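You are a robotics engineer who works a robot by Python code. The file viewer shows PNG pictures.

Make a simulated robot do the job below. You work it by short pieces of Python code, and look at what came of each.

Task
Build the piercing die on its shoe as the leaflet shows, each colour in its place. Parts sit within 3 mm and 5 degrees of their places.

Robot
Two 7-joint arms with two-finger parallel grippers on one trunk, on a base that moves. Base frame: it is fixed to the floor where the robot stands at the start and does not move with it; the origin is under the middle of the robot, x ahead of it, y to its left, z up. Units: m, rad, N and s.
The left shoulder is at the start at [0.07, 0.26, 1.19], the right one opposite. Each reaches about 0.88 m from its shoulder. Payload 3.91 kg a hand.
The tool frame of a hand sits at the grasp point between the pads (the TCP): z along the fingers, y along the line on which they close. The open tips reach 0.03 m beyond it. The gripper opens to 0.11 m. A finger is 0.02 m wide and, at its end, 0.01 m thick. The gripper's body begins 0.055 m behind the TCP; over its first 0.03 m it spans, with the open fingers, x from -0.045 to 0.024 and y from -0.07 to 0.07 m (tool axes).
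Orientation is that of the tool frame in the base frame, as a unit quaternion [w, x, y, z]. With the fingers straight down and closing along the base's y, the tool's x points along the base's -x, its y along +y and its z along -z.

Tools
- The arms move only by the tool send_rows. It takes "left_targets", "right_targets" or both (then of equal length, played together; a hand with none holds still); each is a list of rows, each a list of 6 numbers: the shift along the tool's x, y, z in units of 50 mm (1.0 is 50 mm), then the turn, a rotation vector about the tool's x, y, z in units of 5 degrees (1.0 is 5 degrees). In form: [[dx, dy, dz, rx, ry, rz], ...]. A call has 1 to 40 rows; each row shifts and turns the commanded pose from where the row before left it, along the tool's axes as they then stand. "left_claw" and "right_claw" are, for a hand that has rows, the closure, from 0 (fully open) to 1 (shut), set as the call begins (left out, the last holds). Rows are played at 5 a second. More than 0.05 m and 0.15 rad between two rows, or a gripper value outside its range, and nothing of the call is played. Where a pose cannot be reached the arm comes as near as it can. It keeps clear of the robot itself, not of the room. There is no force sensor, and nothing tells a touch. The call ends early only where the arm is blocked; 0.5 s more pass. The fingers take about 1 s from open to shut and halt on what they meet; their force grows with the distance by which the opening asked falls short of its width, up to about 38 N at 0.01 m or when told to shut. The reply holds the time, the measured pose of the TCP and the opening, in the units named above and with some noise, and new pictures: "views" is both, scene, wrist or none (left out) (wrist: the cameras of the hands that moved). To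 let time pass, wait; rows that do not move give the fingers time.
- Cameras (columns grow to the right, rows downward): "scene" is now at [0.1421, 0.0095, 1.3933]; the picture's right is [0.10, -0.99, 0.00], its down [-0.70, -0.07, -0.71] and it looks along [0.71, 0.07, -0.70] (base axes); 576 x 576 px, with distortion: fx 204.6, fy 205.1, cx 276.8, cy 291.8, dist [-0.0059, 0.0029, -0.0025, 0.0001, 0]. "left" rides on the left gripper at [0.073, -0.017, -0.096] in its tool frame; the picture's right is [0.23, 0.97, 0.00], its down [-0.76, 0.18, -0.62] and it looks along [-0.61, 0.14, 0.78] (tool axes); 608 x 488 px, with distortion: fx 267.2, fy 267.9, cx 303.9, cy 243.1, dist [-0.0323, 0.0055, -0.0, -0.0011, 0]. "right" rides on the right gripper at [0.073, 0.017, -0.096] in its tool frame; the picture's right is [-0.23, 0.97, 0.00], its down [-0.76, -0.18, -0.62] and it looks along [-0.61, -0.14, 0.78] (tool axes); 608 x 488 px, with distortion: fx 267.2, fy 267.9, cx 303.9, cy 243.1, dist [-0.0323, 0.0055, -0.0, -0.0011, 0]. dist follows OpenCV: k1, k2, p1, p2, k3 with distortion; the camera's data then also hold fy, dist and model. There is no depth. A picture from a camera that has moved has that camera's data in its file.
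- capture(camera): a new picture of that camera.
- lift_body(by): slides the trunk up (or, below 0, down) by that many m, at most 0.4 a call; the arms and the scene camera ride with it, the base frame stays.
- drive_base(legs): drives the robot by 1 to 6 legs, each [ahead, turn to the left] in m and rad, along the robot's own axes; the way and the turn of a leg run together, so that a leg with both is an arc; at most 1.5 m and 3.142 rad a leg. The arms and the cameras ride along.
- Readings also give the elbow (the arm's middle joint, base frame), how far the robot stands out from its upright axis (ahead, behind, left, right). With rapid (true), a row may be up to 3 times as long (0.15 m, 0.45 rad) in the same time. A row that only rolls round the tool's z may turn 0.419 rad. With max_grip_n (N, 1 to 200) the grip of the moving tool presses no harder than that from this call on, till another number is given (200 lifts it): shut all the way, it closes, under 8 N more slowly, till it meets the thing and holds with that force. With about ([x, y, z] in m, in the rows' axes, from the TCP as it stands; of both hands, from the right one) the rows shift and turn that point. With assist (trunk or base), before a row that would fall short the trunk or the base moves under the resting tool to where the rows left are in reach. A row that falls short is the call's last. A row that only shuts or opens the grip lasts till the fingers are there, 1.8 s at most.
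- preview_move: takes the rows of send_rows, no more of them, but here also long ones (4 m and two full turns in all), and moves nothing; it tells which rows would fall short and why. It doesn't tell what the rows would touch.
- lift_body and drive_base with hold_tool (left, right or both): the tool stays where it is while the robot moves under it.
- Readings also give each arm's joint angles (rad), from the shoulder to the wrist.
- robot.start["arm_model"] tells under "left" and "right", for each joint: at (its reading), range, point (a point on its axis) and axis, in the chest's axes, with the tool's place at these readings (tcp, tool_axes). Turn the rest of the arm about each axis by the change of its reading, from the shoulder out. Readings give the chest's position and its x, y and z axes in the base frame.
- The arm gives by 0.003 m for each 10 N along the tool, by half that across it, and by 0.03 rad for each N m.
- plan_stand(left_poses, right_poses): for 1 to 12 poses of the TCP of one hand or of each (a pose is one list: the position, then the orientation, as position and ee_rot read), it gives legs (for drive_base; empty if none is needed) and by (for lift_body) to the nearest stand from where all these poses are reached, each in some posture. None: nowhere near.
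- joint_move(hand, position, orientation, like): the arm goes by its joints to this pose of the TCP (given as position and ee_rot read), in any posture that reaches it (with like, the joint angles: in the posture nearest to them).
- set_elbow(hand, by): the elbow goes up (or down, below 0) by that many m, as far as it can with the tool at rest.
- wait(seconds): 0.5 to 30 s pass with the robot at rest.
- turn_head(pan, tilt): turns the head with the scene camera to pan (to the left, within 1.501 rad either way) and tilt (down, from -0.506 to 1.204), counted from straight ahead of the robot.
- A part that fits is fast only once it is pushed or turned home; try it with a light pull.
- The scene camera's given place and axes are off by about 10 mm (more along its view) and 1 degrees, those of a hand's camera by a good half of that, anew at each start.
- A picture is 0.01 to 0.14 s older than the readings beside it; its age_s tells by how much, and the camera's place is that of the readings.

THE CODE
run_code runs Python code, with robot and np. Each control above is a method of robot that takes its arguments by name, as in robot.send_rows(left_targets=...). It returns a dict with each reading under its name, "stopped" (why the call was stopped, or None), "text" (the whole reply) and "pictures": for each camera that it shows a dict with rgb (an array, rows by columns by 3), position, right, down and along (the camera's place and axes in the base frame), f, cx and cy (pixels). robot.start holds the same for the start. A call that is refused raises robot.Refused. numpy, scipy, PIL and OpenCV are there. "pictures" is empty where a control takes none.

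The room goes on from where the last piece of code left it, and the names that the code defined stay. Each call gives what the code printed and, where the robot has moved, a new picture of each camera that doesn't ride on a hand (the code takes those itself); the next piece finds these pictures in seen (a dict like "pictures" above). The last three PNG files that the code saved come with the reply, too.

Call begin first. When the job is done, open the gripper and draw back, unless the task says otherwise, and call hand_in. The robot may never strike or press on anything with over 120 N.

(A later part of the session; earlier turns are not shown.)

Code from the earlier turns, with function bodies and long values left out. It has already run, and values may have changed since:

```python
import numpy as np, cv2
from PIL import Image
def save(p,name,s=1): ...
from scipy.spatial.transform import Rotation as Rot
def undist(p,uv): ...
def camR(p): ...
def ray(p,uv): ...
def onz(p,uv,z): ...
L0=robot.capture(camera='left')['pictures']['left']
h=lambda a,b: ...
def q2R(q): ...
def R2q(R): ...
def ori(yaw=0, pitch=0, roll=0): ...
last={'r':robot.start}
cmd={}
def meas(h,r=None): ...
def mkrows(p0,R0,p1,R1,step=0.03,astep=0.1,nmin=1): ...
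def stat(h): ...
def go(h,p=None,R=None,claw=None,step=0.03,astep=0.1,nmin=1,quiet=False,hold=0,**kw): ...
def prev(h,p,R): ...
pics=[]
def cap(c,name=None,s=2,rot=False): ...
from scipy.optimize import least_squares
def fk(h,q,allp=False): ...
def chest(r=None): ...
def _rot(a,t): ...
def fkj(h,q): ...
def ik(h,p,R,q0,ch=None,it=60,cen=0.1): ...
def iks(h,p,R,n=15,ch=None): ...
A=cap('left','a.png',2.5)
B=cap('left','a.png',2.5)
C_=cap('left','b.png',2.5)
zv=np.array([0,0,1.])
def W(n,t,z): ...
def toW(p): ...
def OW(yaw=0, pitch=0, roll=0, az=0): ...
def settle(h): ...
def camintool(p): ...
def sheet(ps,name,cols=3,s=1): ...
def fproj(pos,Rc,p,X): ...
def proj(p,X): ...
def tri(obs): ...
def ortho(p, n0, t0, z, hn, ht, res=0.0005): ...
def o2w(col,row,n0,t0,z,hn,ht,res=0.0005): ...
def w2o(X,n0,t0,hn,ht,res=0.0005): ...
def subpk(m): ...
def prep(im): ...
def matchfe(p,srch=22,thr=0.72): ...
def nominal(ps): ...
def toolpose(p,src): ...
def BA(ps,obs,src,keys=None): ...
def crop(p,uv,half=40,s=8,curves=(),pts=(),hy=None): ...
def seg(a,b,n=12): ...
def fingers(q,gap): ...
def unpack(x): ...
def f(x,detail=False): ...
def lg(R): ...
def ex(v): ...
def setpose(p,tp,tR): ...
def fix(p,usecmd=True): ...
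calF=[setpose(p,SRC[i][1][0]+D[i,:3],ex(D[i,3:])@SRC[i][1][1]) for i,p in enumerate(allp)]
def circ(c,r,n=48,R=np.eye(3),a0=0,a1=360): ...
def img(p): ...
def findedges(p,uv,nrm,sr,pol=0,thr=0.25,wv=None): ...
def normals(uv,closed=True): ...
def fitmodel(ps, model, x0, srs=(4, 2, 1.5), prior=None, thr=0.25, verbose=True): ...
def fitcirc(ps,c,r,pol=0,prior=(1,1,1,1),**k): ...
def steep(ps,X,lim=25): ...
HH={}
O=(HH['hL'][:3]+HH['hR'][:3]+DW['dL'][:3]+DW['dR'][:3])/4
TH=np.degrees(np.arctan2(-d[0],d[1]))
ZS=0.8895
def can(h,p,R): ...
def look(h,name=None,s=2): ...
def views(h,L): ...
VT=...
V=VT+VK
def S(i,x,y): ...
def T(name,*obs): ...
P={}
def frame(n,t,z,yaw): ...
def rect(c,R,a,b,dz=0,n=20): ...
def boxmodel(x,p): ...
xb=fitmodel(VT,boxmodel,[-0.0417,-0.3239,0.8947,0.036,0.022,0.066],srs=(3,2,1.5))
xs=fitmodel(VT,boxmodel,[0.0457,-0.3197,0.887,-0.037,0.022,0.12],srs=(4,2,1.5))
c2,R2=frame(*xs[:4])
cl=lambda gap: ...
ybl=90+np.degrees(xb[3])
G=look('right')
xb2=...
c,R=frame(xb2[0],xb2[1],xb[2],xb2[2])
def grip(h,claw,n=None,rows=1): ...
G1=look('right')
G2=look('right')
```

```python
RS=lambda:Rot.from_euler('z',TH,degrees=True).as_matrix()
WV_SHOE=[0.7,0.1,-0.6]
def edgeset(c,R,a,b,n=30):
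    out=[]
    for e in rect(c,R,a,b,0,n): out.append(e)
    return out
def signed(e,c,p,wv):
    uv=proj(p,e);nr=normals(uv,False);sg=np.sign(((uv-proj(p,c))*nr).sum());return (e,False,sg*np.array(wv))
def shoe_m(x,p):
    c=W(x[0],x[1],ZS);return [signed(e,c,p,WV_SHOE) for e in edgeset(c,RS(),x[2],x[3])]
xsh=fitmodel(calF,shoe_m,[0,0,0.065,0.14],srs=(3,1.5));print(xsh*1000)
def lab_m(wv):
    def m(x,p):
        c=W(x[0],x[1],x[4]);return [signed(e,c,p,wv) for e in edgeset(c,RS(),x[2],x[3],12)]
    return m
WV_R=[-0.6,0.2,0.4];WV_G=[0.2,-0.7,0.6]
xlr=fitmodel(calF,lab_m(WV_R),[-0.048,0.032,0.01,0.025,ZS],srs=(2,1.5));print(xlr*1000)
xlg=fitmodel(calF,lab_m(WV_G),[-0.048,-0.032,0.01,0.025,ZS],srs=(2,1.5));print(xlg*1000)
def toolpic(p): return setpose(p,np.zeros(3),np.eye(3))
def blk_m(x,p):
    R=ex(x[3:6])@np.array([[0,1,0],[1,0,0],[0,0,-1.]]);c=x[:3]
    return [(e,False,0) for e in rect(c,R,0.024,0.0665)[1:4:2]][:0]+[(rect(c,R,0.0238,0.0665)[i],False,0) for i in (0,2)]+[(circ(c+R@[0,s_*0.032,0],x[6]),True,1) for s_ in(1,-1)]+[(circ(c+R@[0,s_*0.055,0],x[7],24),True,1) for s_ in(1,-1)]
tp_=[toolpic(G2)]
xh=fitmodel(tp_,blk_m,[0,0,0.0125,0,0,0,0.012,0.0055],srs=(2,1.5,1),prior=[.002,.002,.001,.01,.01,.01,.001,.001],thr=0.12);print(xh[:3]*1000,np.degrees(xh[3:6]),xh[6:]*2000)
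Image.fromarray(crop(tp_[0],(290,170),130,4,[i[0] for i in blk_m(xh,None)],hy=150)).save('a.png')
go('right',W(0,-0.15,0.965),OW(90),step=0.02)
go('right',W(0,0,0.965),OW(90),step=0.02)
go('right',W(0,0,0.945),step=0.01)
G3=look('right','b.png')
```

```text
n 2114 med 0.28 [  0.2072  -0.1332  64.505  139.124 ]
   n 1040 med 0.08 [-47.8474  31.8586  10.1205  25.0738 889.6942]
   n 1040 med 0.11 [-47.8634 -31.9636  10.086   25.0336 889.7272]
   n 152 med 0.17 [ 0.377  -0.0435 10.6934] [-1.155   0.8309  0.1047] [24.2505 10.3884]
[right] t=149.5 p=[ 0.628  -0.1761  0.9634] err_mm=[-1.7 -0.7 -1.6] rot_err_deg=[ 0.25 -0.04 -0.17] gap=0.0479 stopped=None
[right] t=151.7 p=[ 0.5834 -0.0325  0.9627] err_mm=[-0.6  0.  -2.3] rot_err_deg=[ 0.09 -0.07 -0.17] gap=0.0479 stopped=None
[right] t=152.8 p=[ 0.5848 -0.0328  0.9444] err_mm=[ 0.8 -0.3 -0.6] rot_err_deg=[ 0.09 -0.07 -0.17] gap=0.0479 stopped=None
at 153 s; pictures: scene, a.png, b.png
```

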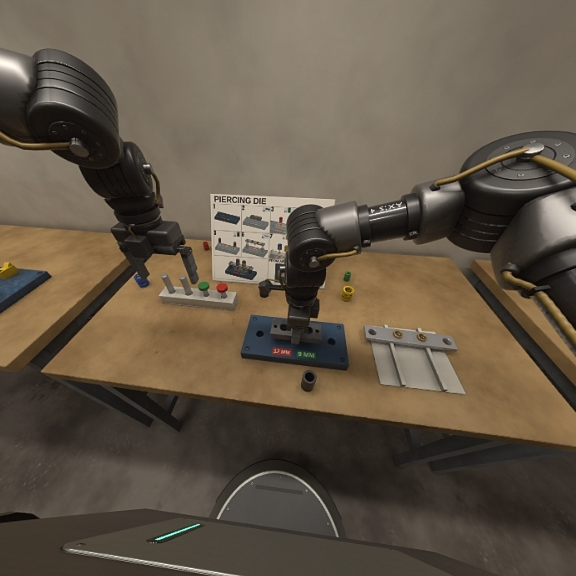

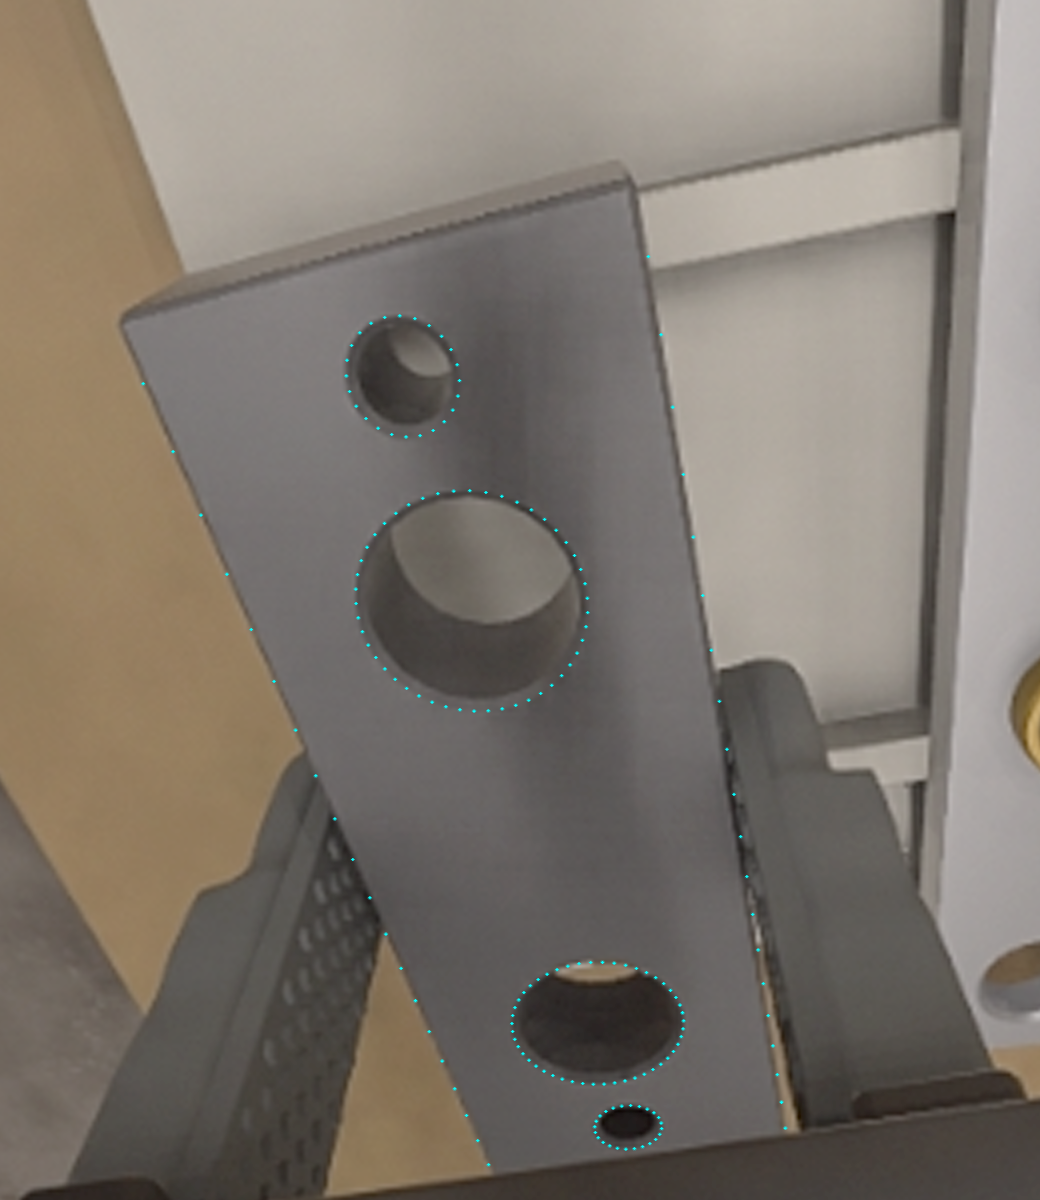

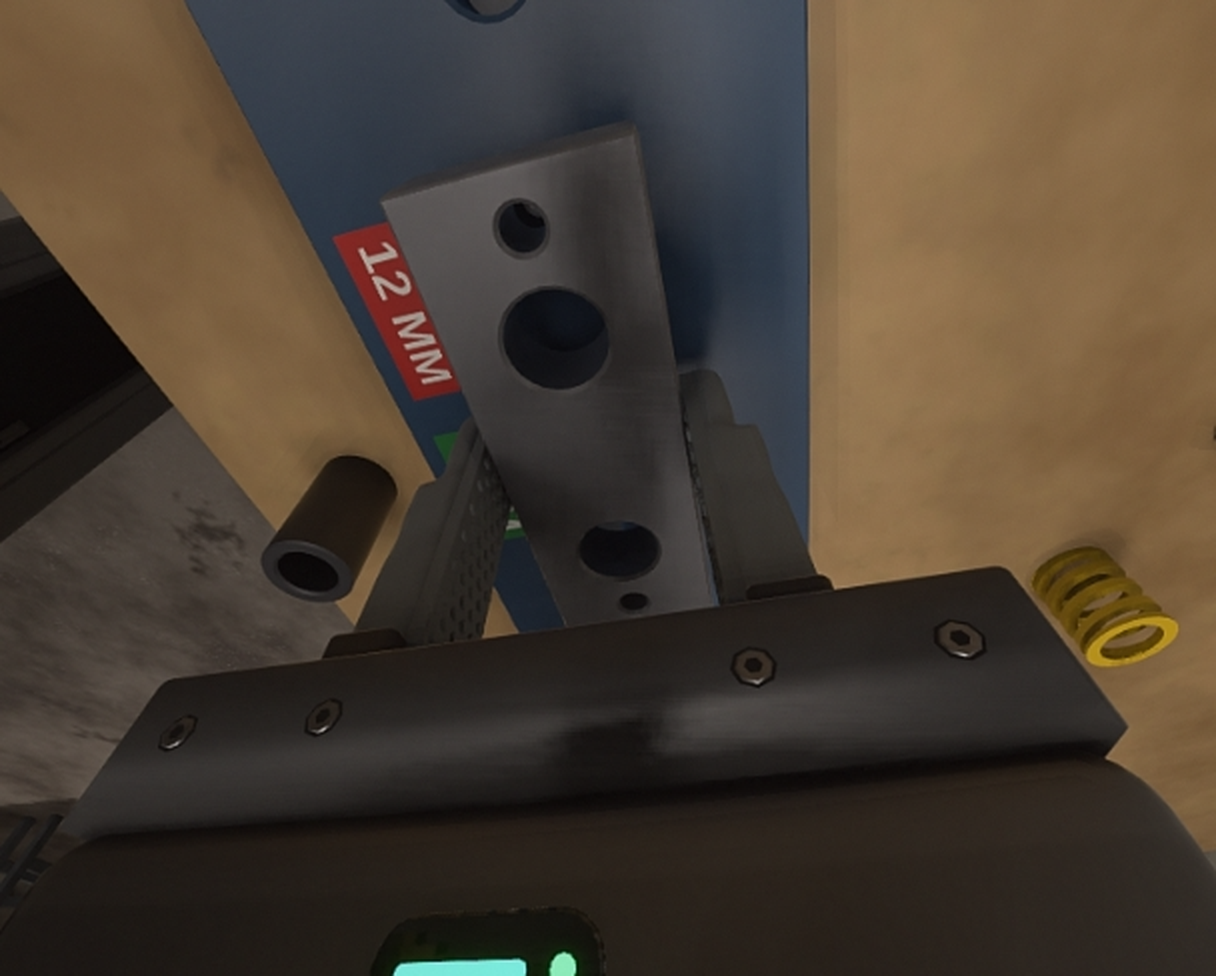

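```python
import itertools
def boxpts(lo,hi): return np.array(list(itertools.product(*zip(lo,hi))),float)
def cylpts(c,r,z0,z1,R=np.eye(3)): return np.vstack([circ(np.array(c)+R@[0,0,z],r,16,R) for z in (z0,z1)])
OCC=[]  # world occluders
BODY={'right':[(0,345),(80,336),(500,278),(555,285),(608,400),(608,488),(0,488)],'left':[(0,300),(60,240),(115,250),(510,308),(608,330),(608,488),(0,488)]}
def occmask(p,gap,held=(),world=True):
    m=np.zeros(p['rgb'].shape[:2],np.uint8);tp,tR=p['T']
    cv2.fillPoly(m,[np.array(BODY[p['cam']])],1)
    H=[boxpts((-.011,s_*gap/2,-.05),(.011,s_*(gap/2+.011),.031)) for s_ in(1,-1)]+[boxpts((-.012,s_*gap/2,-.05),(.012,s_*(gap/2+.022),.012)) for s_ in(1,-1)]+list(held)
    H=[a@tR.T+tp for a in H]+(OCC if world else [])
    for a in H:
        if ((a-p['position'])@p['along']).min()<0.01: continue
        cv2.fillConvexPoly(m,cv2.convexHull(np.clip(proj(p,a),-2000,2000).astype(np.int32)),1)
    return cv2.dilate(m,np.ones((7,7),np.uint8))
def vis(p,m,X):
    uv=proj(p,X);c=(X-p['position'])@camR(p);i=np.round(uv).astype(int);ok=(i[:,0]>3)&(i[:,1]>3)&(i[:,0]<604)&(i[:,1]<484)&(c[:,2]>0.4*np.linalg.norm(c,axis=1))
    ok[ok]=m[i[ok,1],i[ok,0]]==0;return ok
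def shoefeat(p):
    F=[]
    for x,wv in ((xlr,WV_R),(xlg,WV_G)): F+=[it+(0.15,) for it in lab_m(wv)(x,p)]
    c=W(xsh[0],xsh[1],ZS)
    for e in edgeset(c,RS(),xsh[2],xsh[3],24):
        out=e.mean(0)-c;out/=np.linalg.norm(out)
        if (p['position']-e.mean(0))@out<-0.003: F.append(signed(e,c,p,WV_SHOE)+(0.6,))
    for k in HH: F.append((circ(HH[k][:3],HH[k][3],32),True,1,0.3))
    return F
def locate(p,held=(),gap=None,show=None,extra=()):
    gap=gap or last['r'][p['cam']+'_finger_gap'];tp0,tR0=p['T'];x=np.zeros(6);q=p;m=occmask(p,gap,held)
    for sr in (3,1.5,1.2):
        E=[]
        for X,cl_,pol,sg in shoefeat(q)+list(extra):
            uv=proj(q,X);nr=normals(uv,cl_);pt,ok=findedges(p,uv,nr,sr,0 if np.ndim(pol) else pol,0.3,pol if np.ndim(pol) else None);ok&=vis(q,m,X)
            E.append((X[ok],pt[ok],nr[ok],np.full(ok.sum(),sg)))
        X,pt,nr,sg=[np.concatenate(a) for a in zip(*E)]
        def f(x):
            q=setpose(p,tp0+x[:3],ex(x[3:])@tR0);e=((proj(q,X)-pt)*nr).sum(1)/sg/2
            return np.r_[np.sign(e)*np.sqrt(np.log1p(e*e)),x[:3]/0.0005,x[3:]/0.0008]
        s=least_squares(f,x,x_scale=0.001,diff_step=None);x=s.x;q=setpose(p,tp0+x[:3],ex(x[3:])@tR0)
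    e=((proj(q,X)-pt)*nr).sum(1)
    print('  locate n',len(X),'med',np.median(np.abs(e)).round(2),'shift',(x[:3]*1000).round(2),'TCP in W',(toW(q['T'][0])*1000).round(2),'rot vs cmd',np.degrees(lg(q['T'][1]@p['cR'].T)).round(2))
    if show: Image.fromarray(crop(q,(304,170),304,2.5,[X],hy=170)).save(show)
    return q
HB=[boxpts((-.068,-.025,.01),(.068,.025,.035))]
G3l=locate(G3,HB,show='a.png')
def blkpose(q,z=0.012):
    x=fitmodel([toolpic(q)],lambda x,p:blk_m(np.r_[x[:3],0,x[3:]],p),[0,0,0.012,0,0,0.012,0.0053],srs=(2,1.5,1),prior=[.002,.002,.001,.01,.01,.001,.001],thr=0.12)
    print('in hand',x[:3]*1000,np.degrees(x[3:5]),x[5:]*2000)
    R=ex([0,x[3],x[4]]);tp,tR=q['T']
    for s_ in(1,-1): print('  hole bottom',(toW(tp+tR@(x[:3]+R@[s_*0.055,0,0.021]))*1000).round(2))
    return x
blkpose(G3l);blkpose(G1);blkpose(G2)
```

```text
locate n 56 med 0.09 shift [-0.11 -0.03 -0.54] TCP in W [  0.01  -0.23 943.46] rot vs cmd [ 0.   -0.01 -0.14]
   n 135 med 0.21 in hand [ 0.6242  0.0942 11.5247] [ 0.5301 -0.0044] [22.4512  9.1805]
  hole bottom [  0.25  55.59 911.45]
  hole bottom [ -0.02 -54.4  910.43]
   n 167 med 0.22 in hand [ 0.2059 -0.0949 10.9602] [0.5706 0.0794] [24.2497 10.5639]
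  hole bottom [ -44.58 -269.28  875.22]
  hole bottom [ -40.87 -379.22  874.7 ]
   n 157 med 0.18 in hand [ 0.183  -0.08   11.0444] [0.7211 0.0615] [24.3667 10.6234]
  hole bottom [ -44.4  -270.1   923.21]
  hole bottom [ -40.72 -380.03  922.23]
at 153 s; pictures: a.png
```

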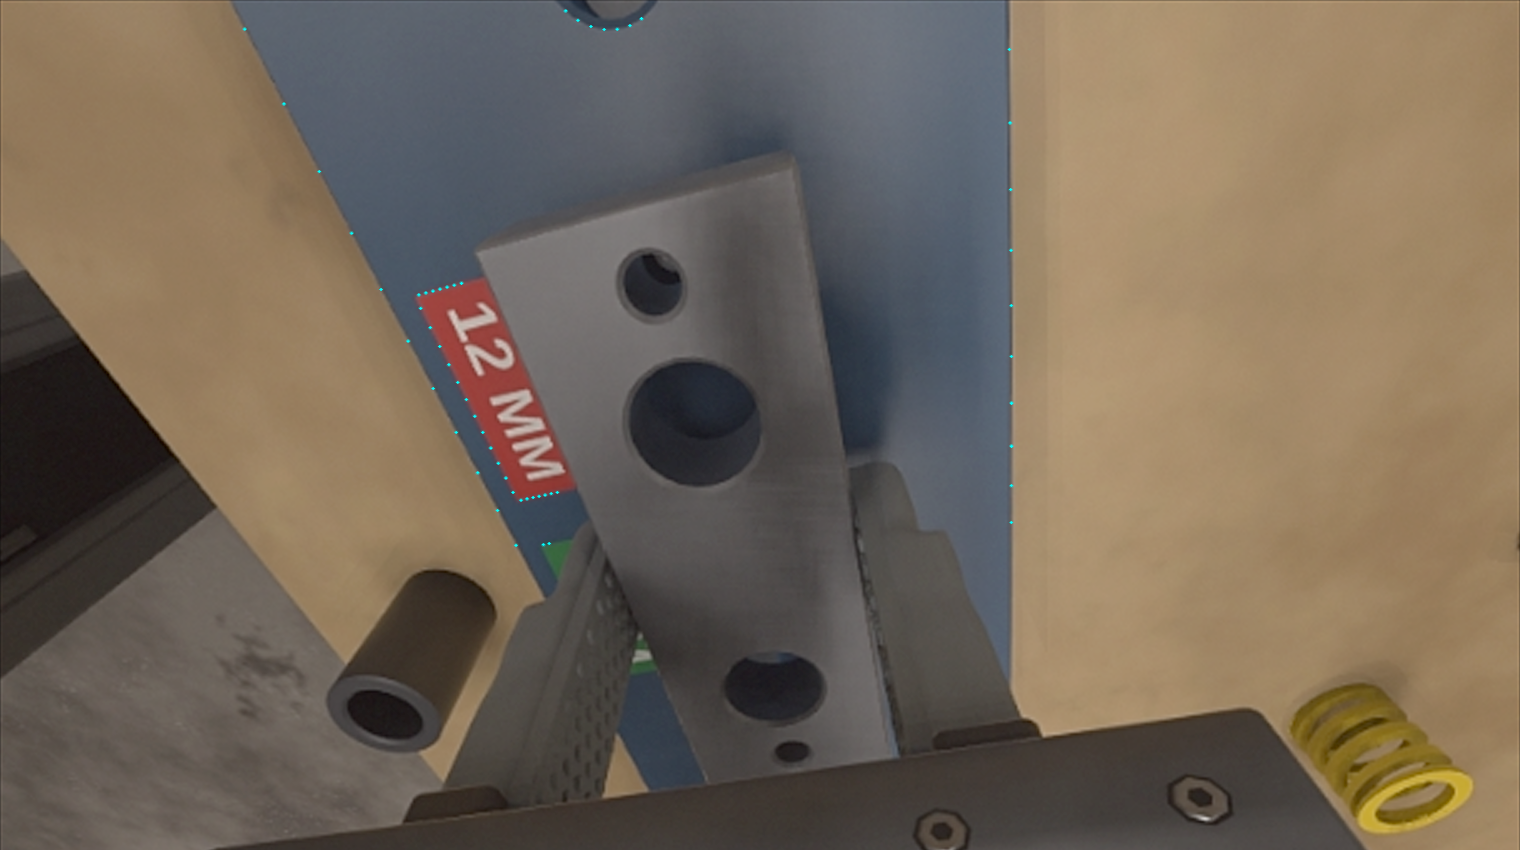

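```python
go('right',W(0,-0.0002,0.931),step=0.002)
G4=locate(look('right','a.png'),HB);blkpose(G4)
```

```text
[right] t=155.1 p=[ 0.584  -0.0328  0.9303] err_mm=[-0.1 -0.1 -0.7] rot_err_deg=[-0.3  -0.21  0.08] gap=0.0479 stopped=None
  locate n 60 med 0.08 shift [ 0.31  0.26 -0.21] TCP in W [  0.2    0.14 930.35] rot vs cmd [-0.3  -0.19  0.01]
   n 141 med 0.17 in hand [ 0.4902  0.0484 11.5039] [0.6917 0.0179] [22.2524  8.9237]
  hole bottom [  0.31  55.69 898.18]
  hole bottom [  0.29 -54.31 897.51]
at 156 s; pictures: scene, a.png
```

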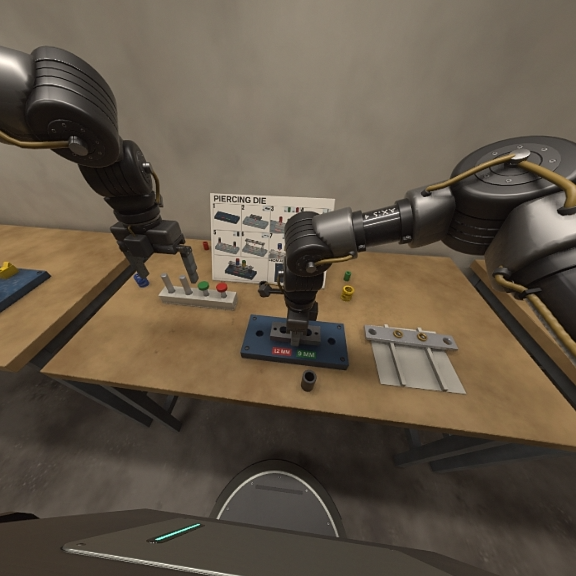

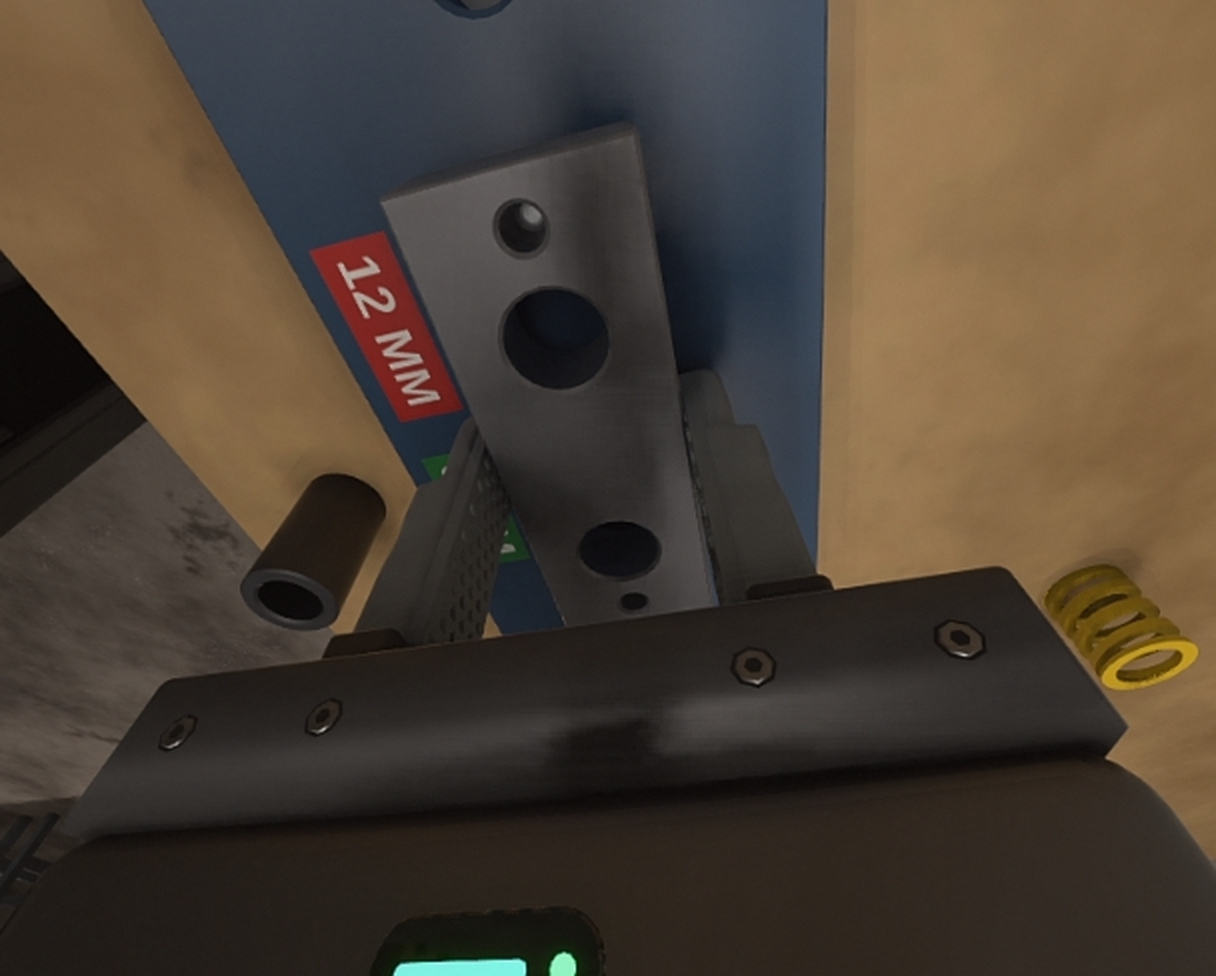

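```python
go('right',W(0,-0.0003,0.9205),step=0.002)
G5=locate(look('right'),HB);blkpose(G5)
grip('right',cl(0.075))
go('right',W(0,0,0.99),step=0.02)
OCC=[boxpts((-.025,-.068,ZS),(.025,.068,ZS+.022))@RS().T+O]
VB=[locate(look('right'))]
VB+=[locate(p) for p in views('right',[(0,-0.02,0.99,45),(-0.02,-0.02,0.99,0)])]
xb3=fitmodel(VB,boxmodel,[0,0,0.9105,0,0.0238,0.0665],srs=(3,2,1.5));print(xb3*1000)
BH={}
for k,t in (('red',0.032),('green',-0.032)): BH[k]=fitcirc(VB,W(0,t,0.9105),0.012,1,srs=(1.5,1.2),thr=0.12)
c,R=frame(*xb3[:4])
sheet([crop(p,proj(p,c),130,3,rect(c,R,xb3[4],xb3[5])+[circ(v[:3],v[3]) for v in BH.values()],hy=100) for p in VB],'a.png',2)
```

```text
[right] t=157.0 p=[ 0.585 -0.033  0.922] err_mm=[ 0.9 -0.2  1.5] rot_err_deg=[-0.46 -0.24  0.08] gap=0.0479 stopped=None
  locate n 73 med 0.08 shift [-0.24  0.53  1.01] TCP in W [  0.15   0.17 922.42] rot vs cmd [-0.38 -0.21 -0.01]
   n 160 med 0.17 in hand [ 0.4691 -0.0602 11.592 ] [0.9719 0.1798] [22.179   8.7919]
  hole bottom [  0.32  55.76 890.36]
  hole bottom [ -0.04 -54.24 889.3 ]
[right] t=158.9 p=[ 0.5828 -0.0323  0.9193] err_mm=[-1.3  0.5 -1.2] rot_err_deg=[ 0.    0.   -0.01] gap=0.0746 stopped=None
[right] t=160.1 p=[ 0.5843 -0.0304  0.9892] err_mm=[ 0.3  2.1 -0.8] rot_err_deg=[ 0.02 -0.16  0.08] gap=0.0746 stopped=None
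  locate n 184 med 0.12 shift [ 0.12  0.74 -0.02] TCP in W [  0.69   1.97 989.07] rot vs cmd [-0.07 -0.16 -0.01]
  locate n 146 med 0.13 shift [-0.04  0.16 -0.55] TCP in W [ -1.28 -19.68 989.37] rot vs cmd [-0.16 -0.02 -0.01]
  locate n 198 med 0.16 shift [-0.28  0.13 -0.23] TCP in W [-20.84 -19.89 989.19] rot vs cmd [-0.06  0.03  0.04]
   n 235 med 0.16 [ -0.2102   0.3003 911.1839  -1.554   23.4236  65.2828]
   n 135 med 0.17 circle [ -0.12  32.26 909.9 ] dia 22.58
   n 144 med 0.15 circle [  0.05 -31.55 910.12] dia 22.67
at 166 s; pictures: scene, a.png
```

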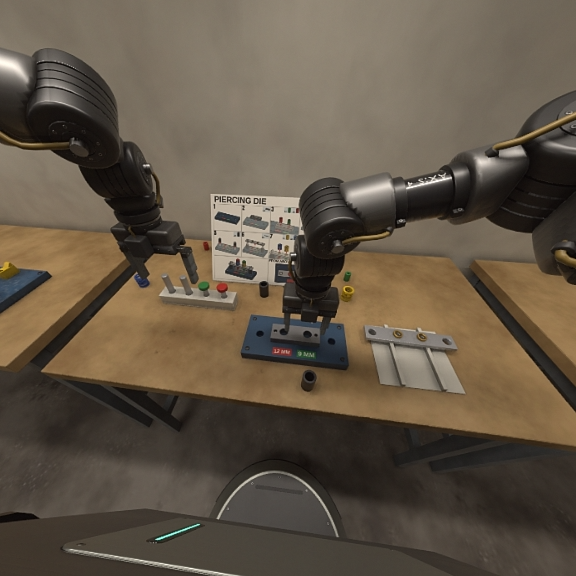

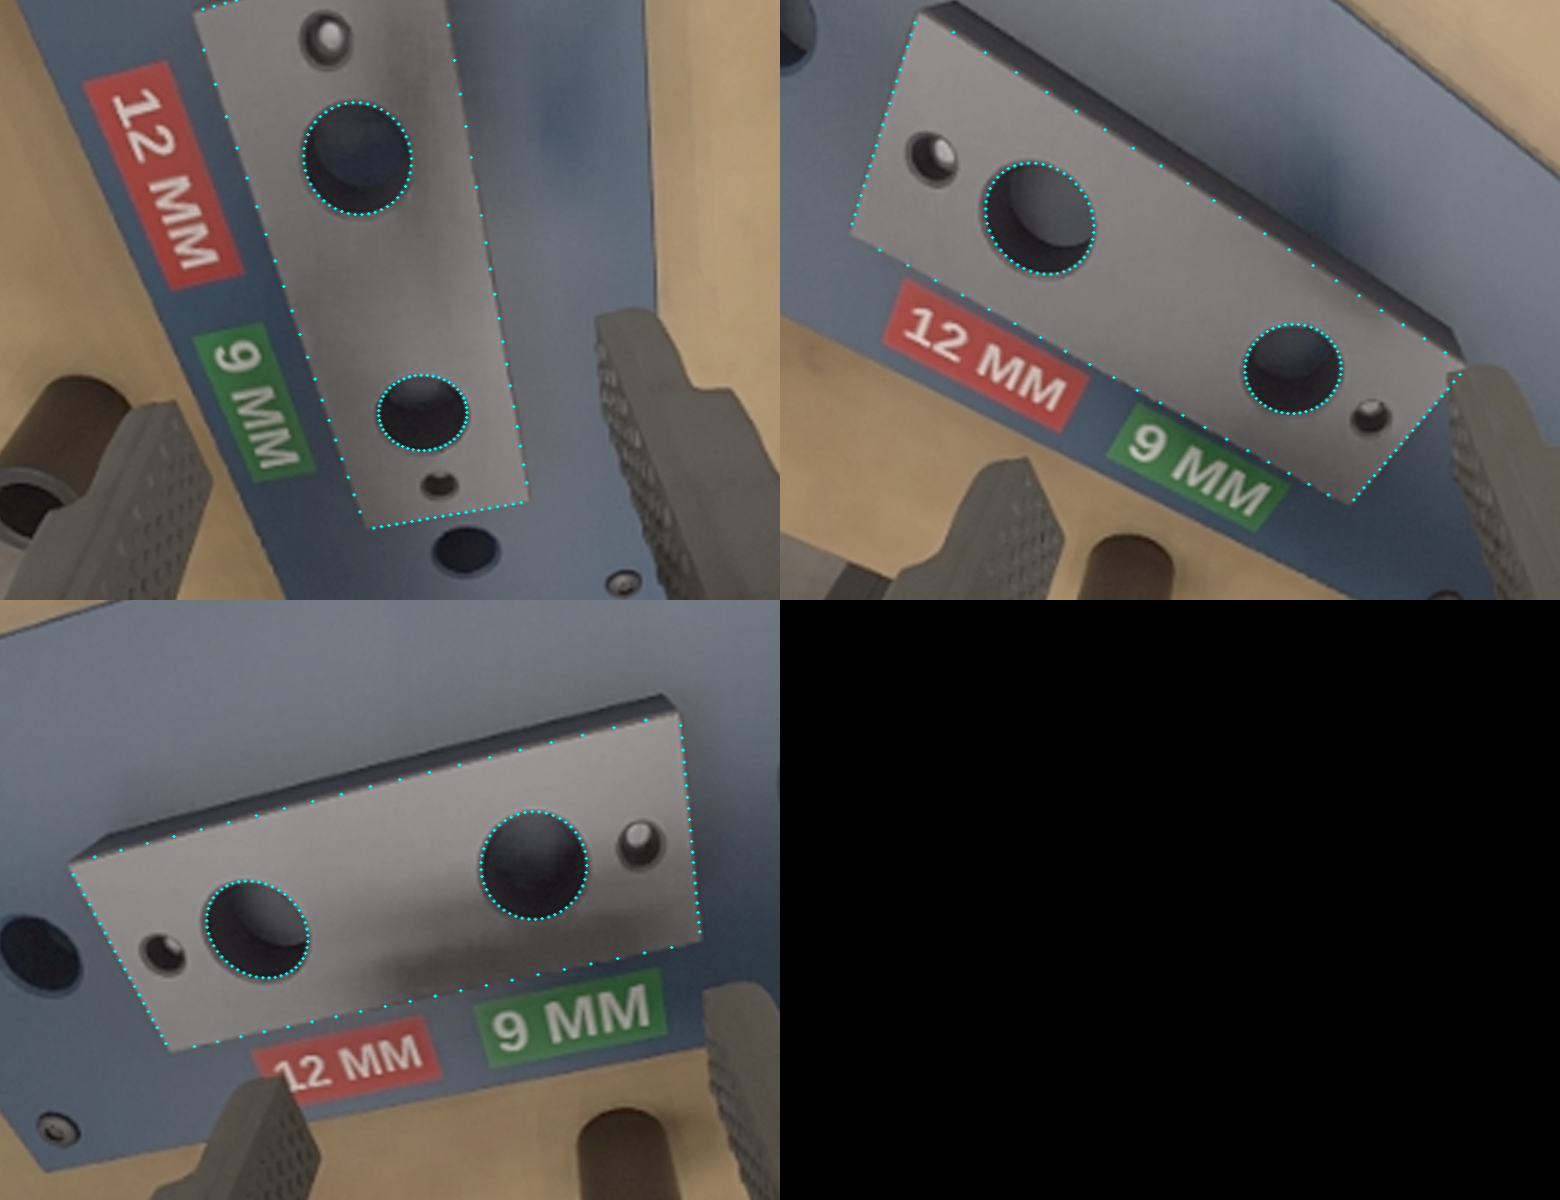

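```python
def fx0(p):
    p=dict(p);p.setdefault('cam','left');tp,tR=toolpose(p,'cam');return setpose(p,tp,tR)
Af,Bf,Cf,Df,L0f=fx0(A),fx0(B),fx0(C_),fx0(pics[3]),fx0(L0)
X,e=tri([(Af,np.array([331,230])/2.5),(Bf,np.array([293,435])/2.5),(Cf,np.array([295,280])/2.5),(V[9],np.array([11.,1647-1464]))]);print('red',toW(X),e);P['red']=X
X,e=tri([(Af,np.array([1212,568])/2.5),(Bf,np.array([1352,833])/2.5),(calF[3],np.array([584.,735-488])),(calF[4],np.array([1142.-608,692-488]))]);print('green',toW(X),e);P['green']=X
X,e=tri([(Af,np.array([1258,690])/2.5),(L0f,np.array([198,411])/2),(calF[16],np.array([1772.-1216,690-488]))]);print('yellow',toW(X),e);P['yellow']=X
X,e=tri([(L0f,np.array([1072,317])/2),(V[8],np.array([1236.-1216,1025-976]))]);print('blue',toW(X),e);P['blue']=X
for nm,a,b in [('column',(528,440),(614,470)),('chest bottom',(484,453),(745,551))]:
    o,d1=ray(Df,np.array(a)/2);o,d2=ray(Df,np.array(b)/2)
    for x in [0,0.05,0.1,0.15]: print(nm,x,(o+d1*(x-o[0])/d1[0]),(o+d2*(x-o[0])/d2[0]))
print(toW(last['r']['chest position']))
print('leaflet corners',toW(tri([(V[8],np.array([1542.-1216,1029-976])),(V[9],np.array([201.,1591-1464])),(V[11],np.array([1511.-1216,1503-1464]))])[0]),toW(tri([(calF[3],np.array([532.,668-488])),(calF[4],np.array([1091.-608,632-488])),(calF[7],np.array([654.-608,1102-976]))])[0]))
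```

```text
red [0.4319 0.4265 0.8929] [array([-0. ,  0.4]), array([0.4, 1.4]), array([0.2, 1. ]), array([-3.9,  1.2])]
green [ 0.3027 -0.1802  0.8912] [array([-0.1, -0.2]), array([-0.3,  0.3]), array([ 0.4, -0.4]), array([-0. ,  0.8])]
yellow [ 0.1916 -0.1468  0.9171] [array([0.4, 0.6]), array([1.3, 0.5]), array([-0.3,  1.1])]
blue [0.1754 0.5745 0.897 ] [array([-0.4, -0. ]), array([-0.9, -0.1])]
column 0 [0.     0.0746 0.9091] [ 0.     -0.0583  0.9018]
column 0.05 [0.05   0.0969 0.9357] [ 0.05   -0.0238  0.9291]
column 0.1 [0.1    0.1193 0.9623] [0.1    0.0108 0.9564]
column 0.15 [0.15   0.1417 0.9889] [0.15   0.0453 0.9836]
chest bottom 0 [0.     0.1256 0.9464] [ 0.     -0.3296  0.9465]
chest bottom 0.05 [0.05   0.1433 0.9696] [ 0.05   -0.2703  0.9697]
chest bottom 0.1 [0.1    0.161  0.9928] [ 0.1    -0.211   0.9929]
chest bottom 0.15 [0.15   0.1788 1.016 ] [ 0.15   -0.1517  1.0161]
[-0.4793 -0.0025  1.1897]
leaflet corners [0.2267 0.326  0.8674] [ 0.234  -0.0933  0.8664]
at 166 s; pictures: none, as the robot has not moved
```

```python
go('right',W(-0.02,-0.25,1.08),OW(),quiet=True)
go('left',W(-0.02,0.42,1.1),OW(),quiet=True)
def drive(legs):
    c0,C0_=chest();r=robot.drive_base(legs=legs);last['r']=r;c1,C1=chest()
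    print('stopped',r['stopped'],'chest W',toW(c1),'heading',np.degrees(np.arctan2(C1[1,0],C1[0,0]))-TH)
    for hh in cmd:
        pr=c1+C1@C0_.T@(cmd[hh][0]-c0);Rr=C1@C0_.T@cmd[hh][1];pm,Rm=meas(hh)
        print(hh,'pred-meas',((pr-pm)*1000).round(1),np.degrees(lg(Rr@Rm.T)).round(2))
        cmd[hh]=((pr+pm)/2,Rot.from_matrix([Rr,Rm]).mean().as_matrix())
drive([[0.17,0]])
VR=views('left',[(0.22,0.46,1.08,0,25),(0.30,0.47,1.04,0,30)])
VG=views('right',[(0.16,-0.25,1.06,0,20),(0.27,-0.24,1.02,-45,0)])
sheet(VR+VG,'a.png',2,1.5)
```

```text
stopped None chest W [-0.3086  0.0015  1.1906] heading 1.7925899699836307
left pred-meas [-1.4 -0.7  1.5] [ 0.13  0.09 -0.1 ]
right pred-meas [-2.  -1.1 -1.1] [ 0.05 -0.15 -0.21]
at 179 s; pictures: scene, a.png
```

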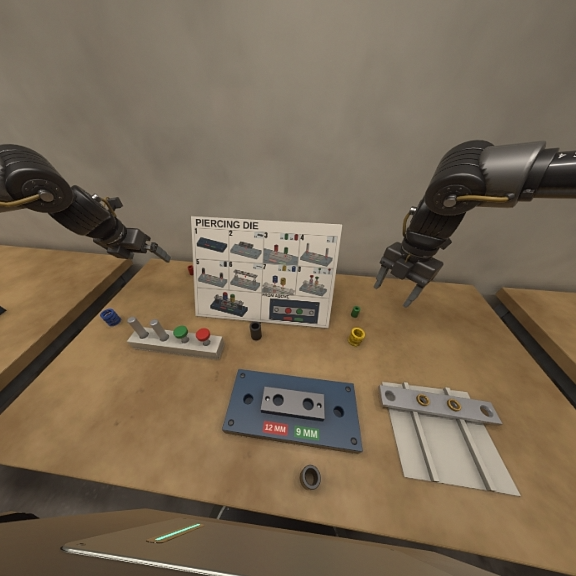

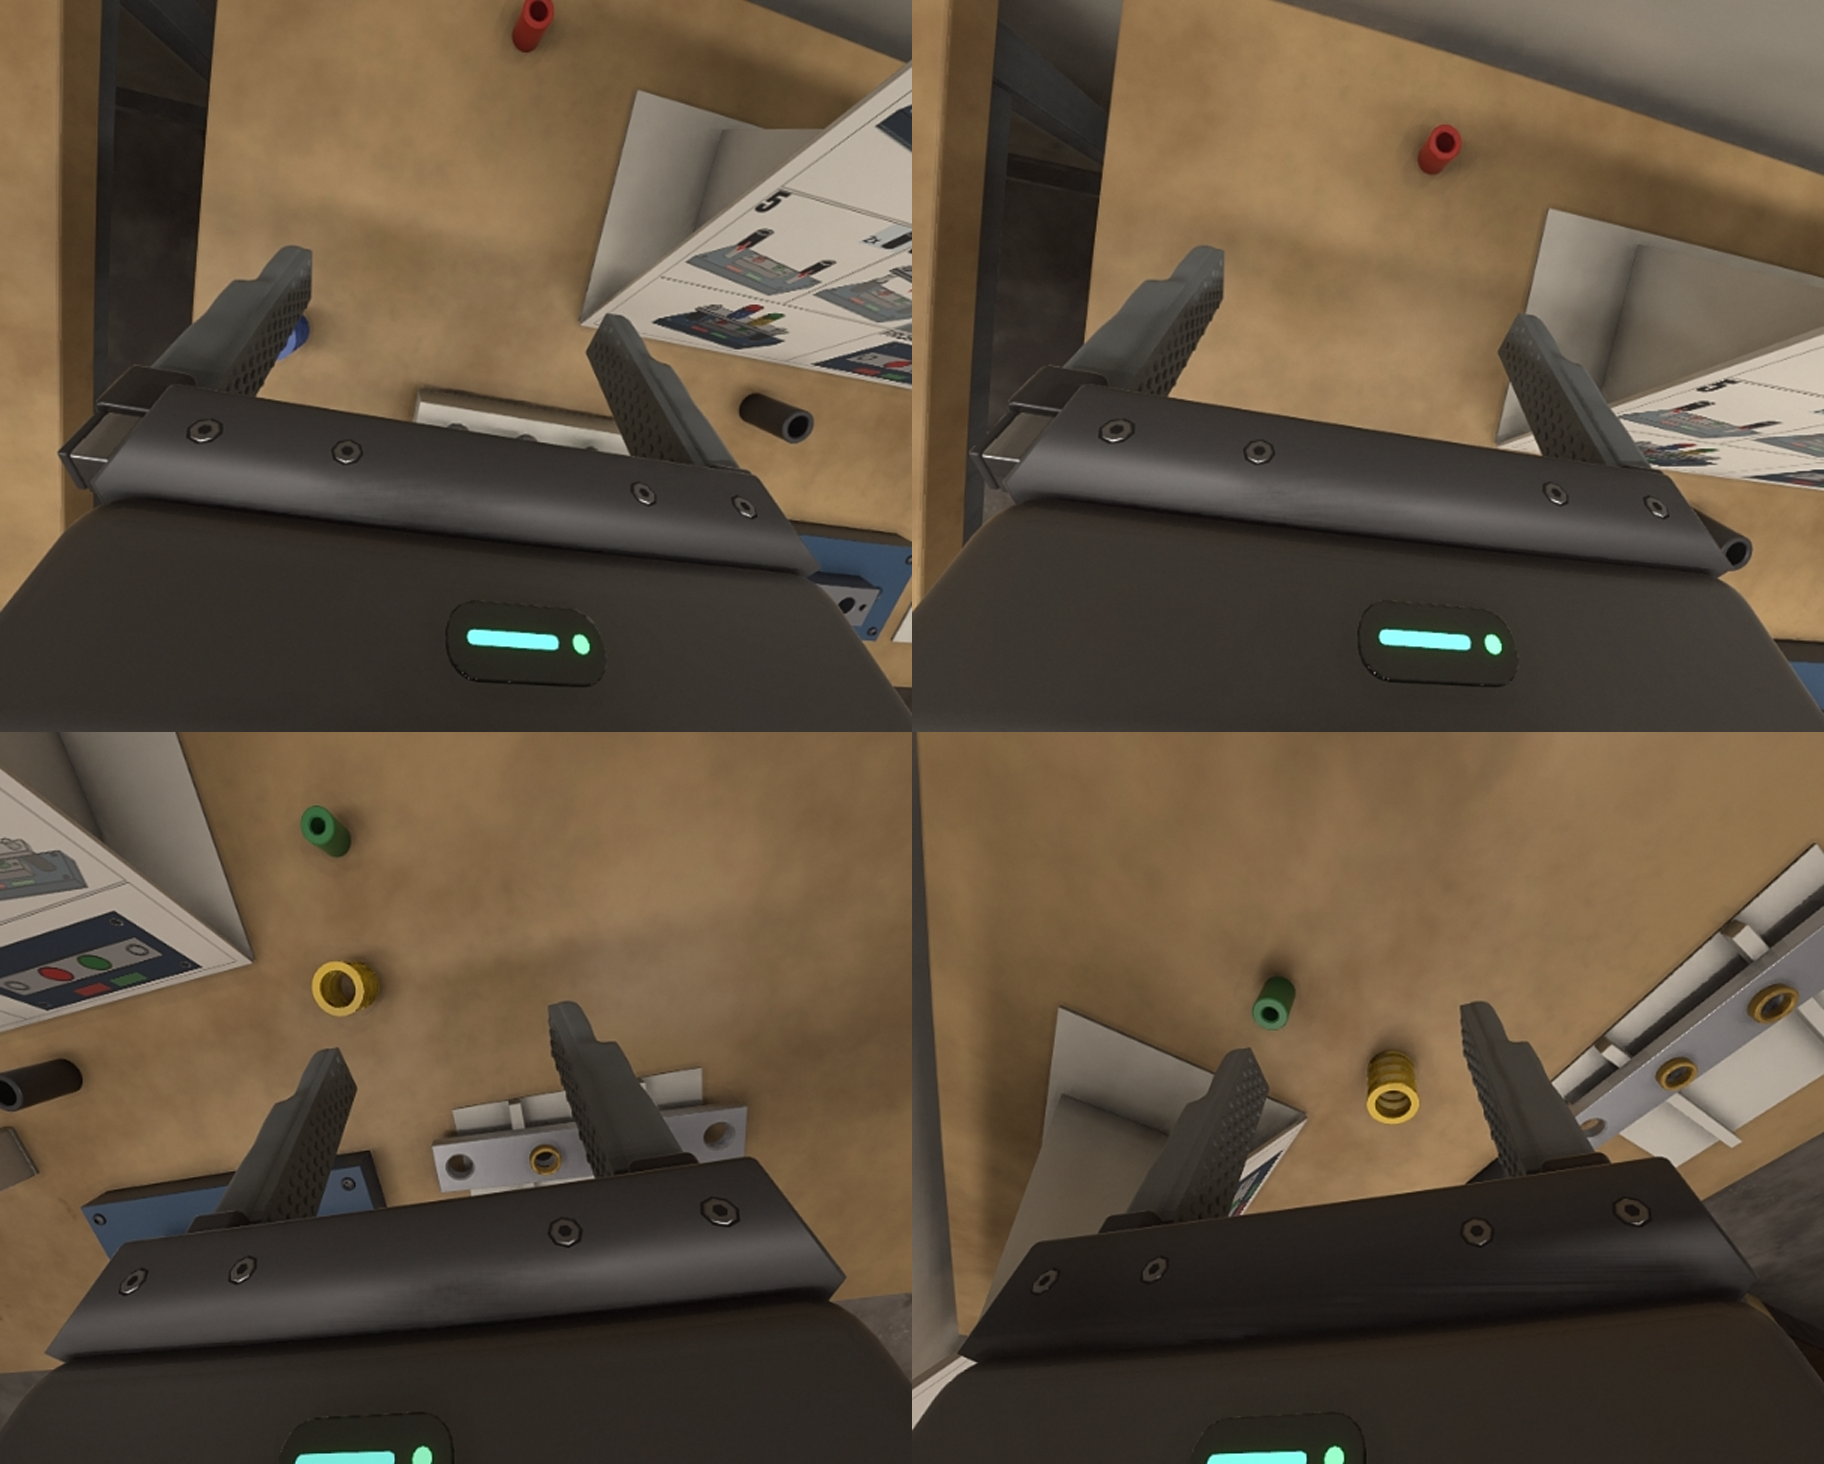

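```python
def cylsil(p,ctop,ax,r,L,n=12,ch=0.0):
    # closed silhouette pieces of a cylinder: ctop = centre of top, ax = unit vector from top to bottom
    v=p['position']-ctop;vp=v-ax*(v@ax);d=np.linalg.norm(vp);e1=vp/d;e2=np.cross(ax,e1);a=np.arccos(min(r/d,1))
    pt=lambda s_,an,rr=r:ctop+ax*np.asarray(s_)[...,None]+rr*(np.cos(an)[...,None]*e1+np.sin(an)[...,None]*e2)
    ss=np.linspace(0.1,0.9,n)*L
    return dict(s1=pt(ss,np.full(n,a)),s2=pt(ss,np.full(n,-a)),bot=pt(np.full(n,L-ch),np.linspace(-a,a,n)*0.9),top=pt(np.full(n,ch),np.linspace(a*1.1,2*np.pi-a*1.1,n)))
def sg_(e,c,p,wv):
    if np.ndim(wv)==0 and wv==0: return (e,False,0)
    return signed(e,c,p,np.array(wv) if np.ndim(wv) else wv*np.ones(3)/3)
def cyl_m(wv,inner=True):
    def m(x,p):
        S_=cylsil(p,x[:3],-zv,x[3],x[2]-x[4]);c=np.r_[x[:2],(x[2]+x[4])/2]
        out=[sg_(e,c,p,wv) for e in S_.values()]
        if inner: out.append((circ(x[:3],x[5],24),True,1))
        return out
    return m
def fitcyl(ps,top,r,zb,ri,wv,name='',prior=(1,1,1,1,1,1),srs=(5,3,1.5,1.5),show=None,inner=True):
    x=fitmodel(ps,cyl_m(wv,inner),np.r_[top,r,zb,ri],srs=srs,prior=prior)
    print(name,'top',(toW(x[:3])*1000).round(2),'dia',round(x[3]*2000,2),'zbot',round(x[4]*1000,1),'bore',round(x[5]*2000,2))
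    if show is not None: show+=[crop(p,proj(p,np.r_[x[:2],(x[2]+x[4])/2]),50,4,[i[0] for i in cyl_m(wv,inner)(x,p)]) for p in ps]
    return x
ims=[];CY={}
WRED=[0.1,0.7,0.3];WGRN=[0.9,0.2,0]
CY['green']=fitcyl(VG,P['green'],0.0105,0.856,0.0045,WGRN,'green',show=ims)
X,e=tri([(VR[0],np.array([538,12])/1.5),(VR[1],np.array([1445-912,142])/1.5),(Cf,np.array([295,280])/2.5)]);print(toW(X),e)
CY['red']=fitcyl(VR+[Cf,Af],X,0.0105,0.856,0.006,WRED,'red',show=ims)
CY['k1']=fitcyl([VB[1],VB[2],G3l,calF[8],calF[14]],P['k1'],0.014,0.856,0.0095,1,'k1',show=ims)
sheet(ims,'a.png',4)
print('table back edge',toW(onz(VR[1],np.array([1824-912,175])/1.5,0.856)))
for pit in [0,10,20,30]:
    for o in iks('left',np.r_[CY['red'][:2],0.905],OW(0,pit),n=6): print(pit,round(o[0],2),o[1].round(2),toW(o[2]).round(2))
```

```text
n 150 med 0.17 green top [ 300.13 -181.59  894.79] dia 21.57 zbot 862.5 bore 9.59
[0.4326 0.4276 0.8924] [array([ 0.8, -1.7]), array([-0.1,  0.6]), array([-0.4,  0.8])]
   n 242 med 0.2 red top [433.18 427.81 893.28] dia 21.18 zbot 860.7 bore 12.19
   n 324 med 0.16 k1 top [-114.45  -39.08  910.55] dia 31.48 zbot 860.3 bore 20.76
table back edge [0.5097 0.0816 0.856 ]
10 0.38 [ 1.25  0.12  0.14  0.42  0.7  -1.47  2.24] [0.12 0.32 1.1 ]
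20 0.46 [ 1.13  0.06  0.25  0.71  0.95 -1.42  1.95] [0.11 0.31 1.06]
20 0.37 [ 1.56  0.45 -1.78  0.59 -1.09  0.12 -1.4 ] [0.11 0.41 1.18]
20 0.35 [1.59 0.05 1.93 0.56 1.12 0.08 0.85] [0.13 0.32 1.19]
30 0.45 [ 1.43  0.64 -1.46  0.94 -1.01 -0.22 -1.4 ] [0.07 0.47 1.15]
30 0.4 [ 1.01  0.    0.37  0.98  0.9  -1.37  1.9 ] [0.09 0.29 1.01]
30 0.29 [ 1.56 -0.11  1.78  0.92  1.04 -0.27  0.74] [0.14 0.26 1.18]
at 179 s; pictures: a.png
```

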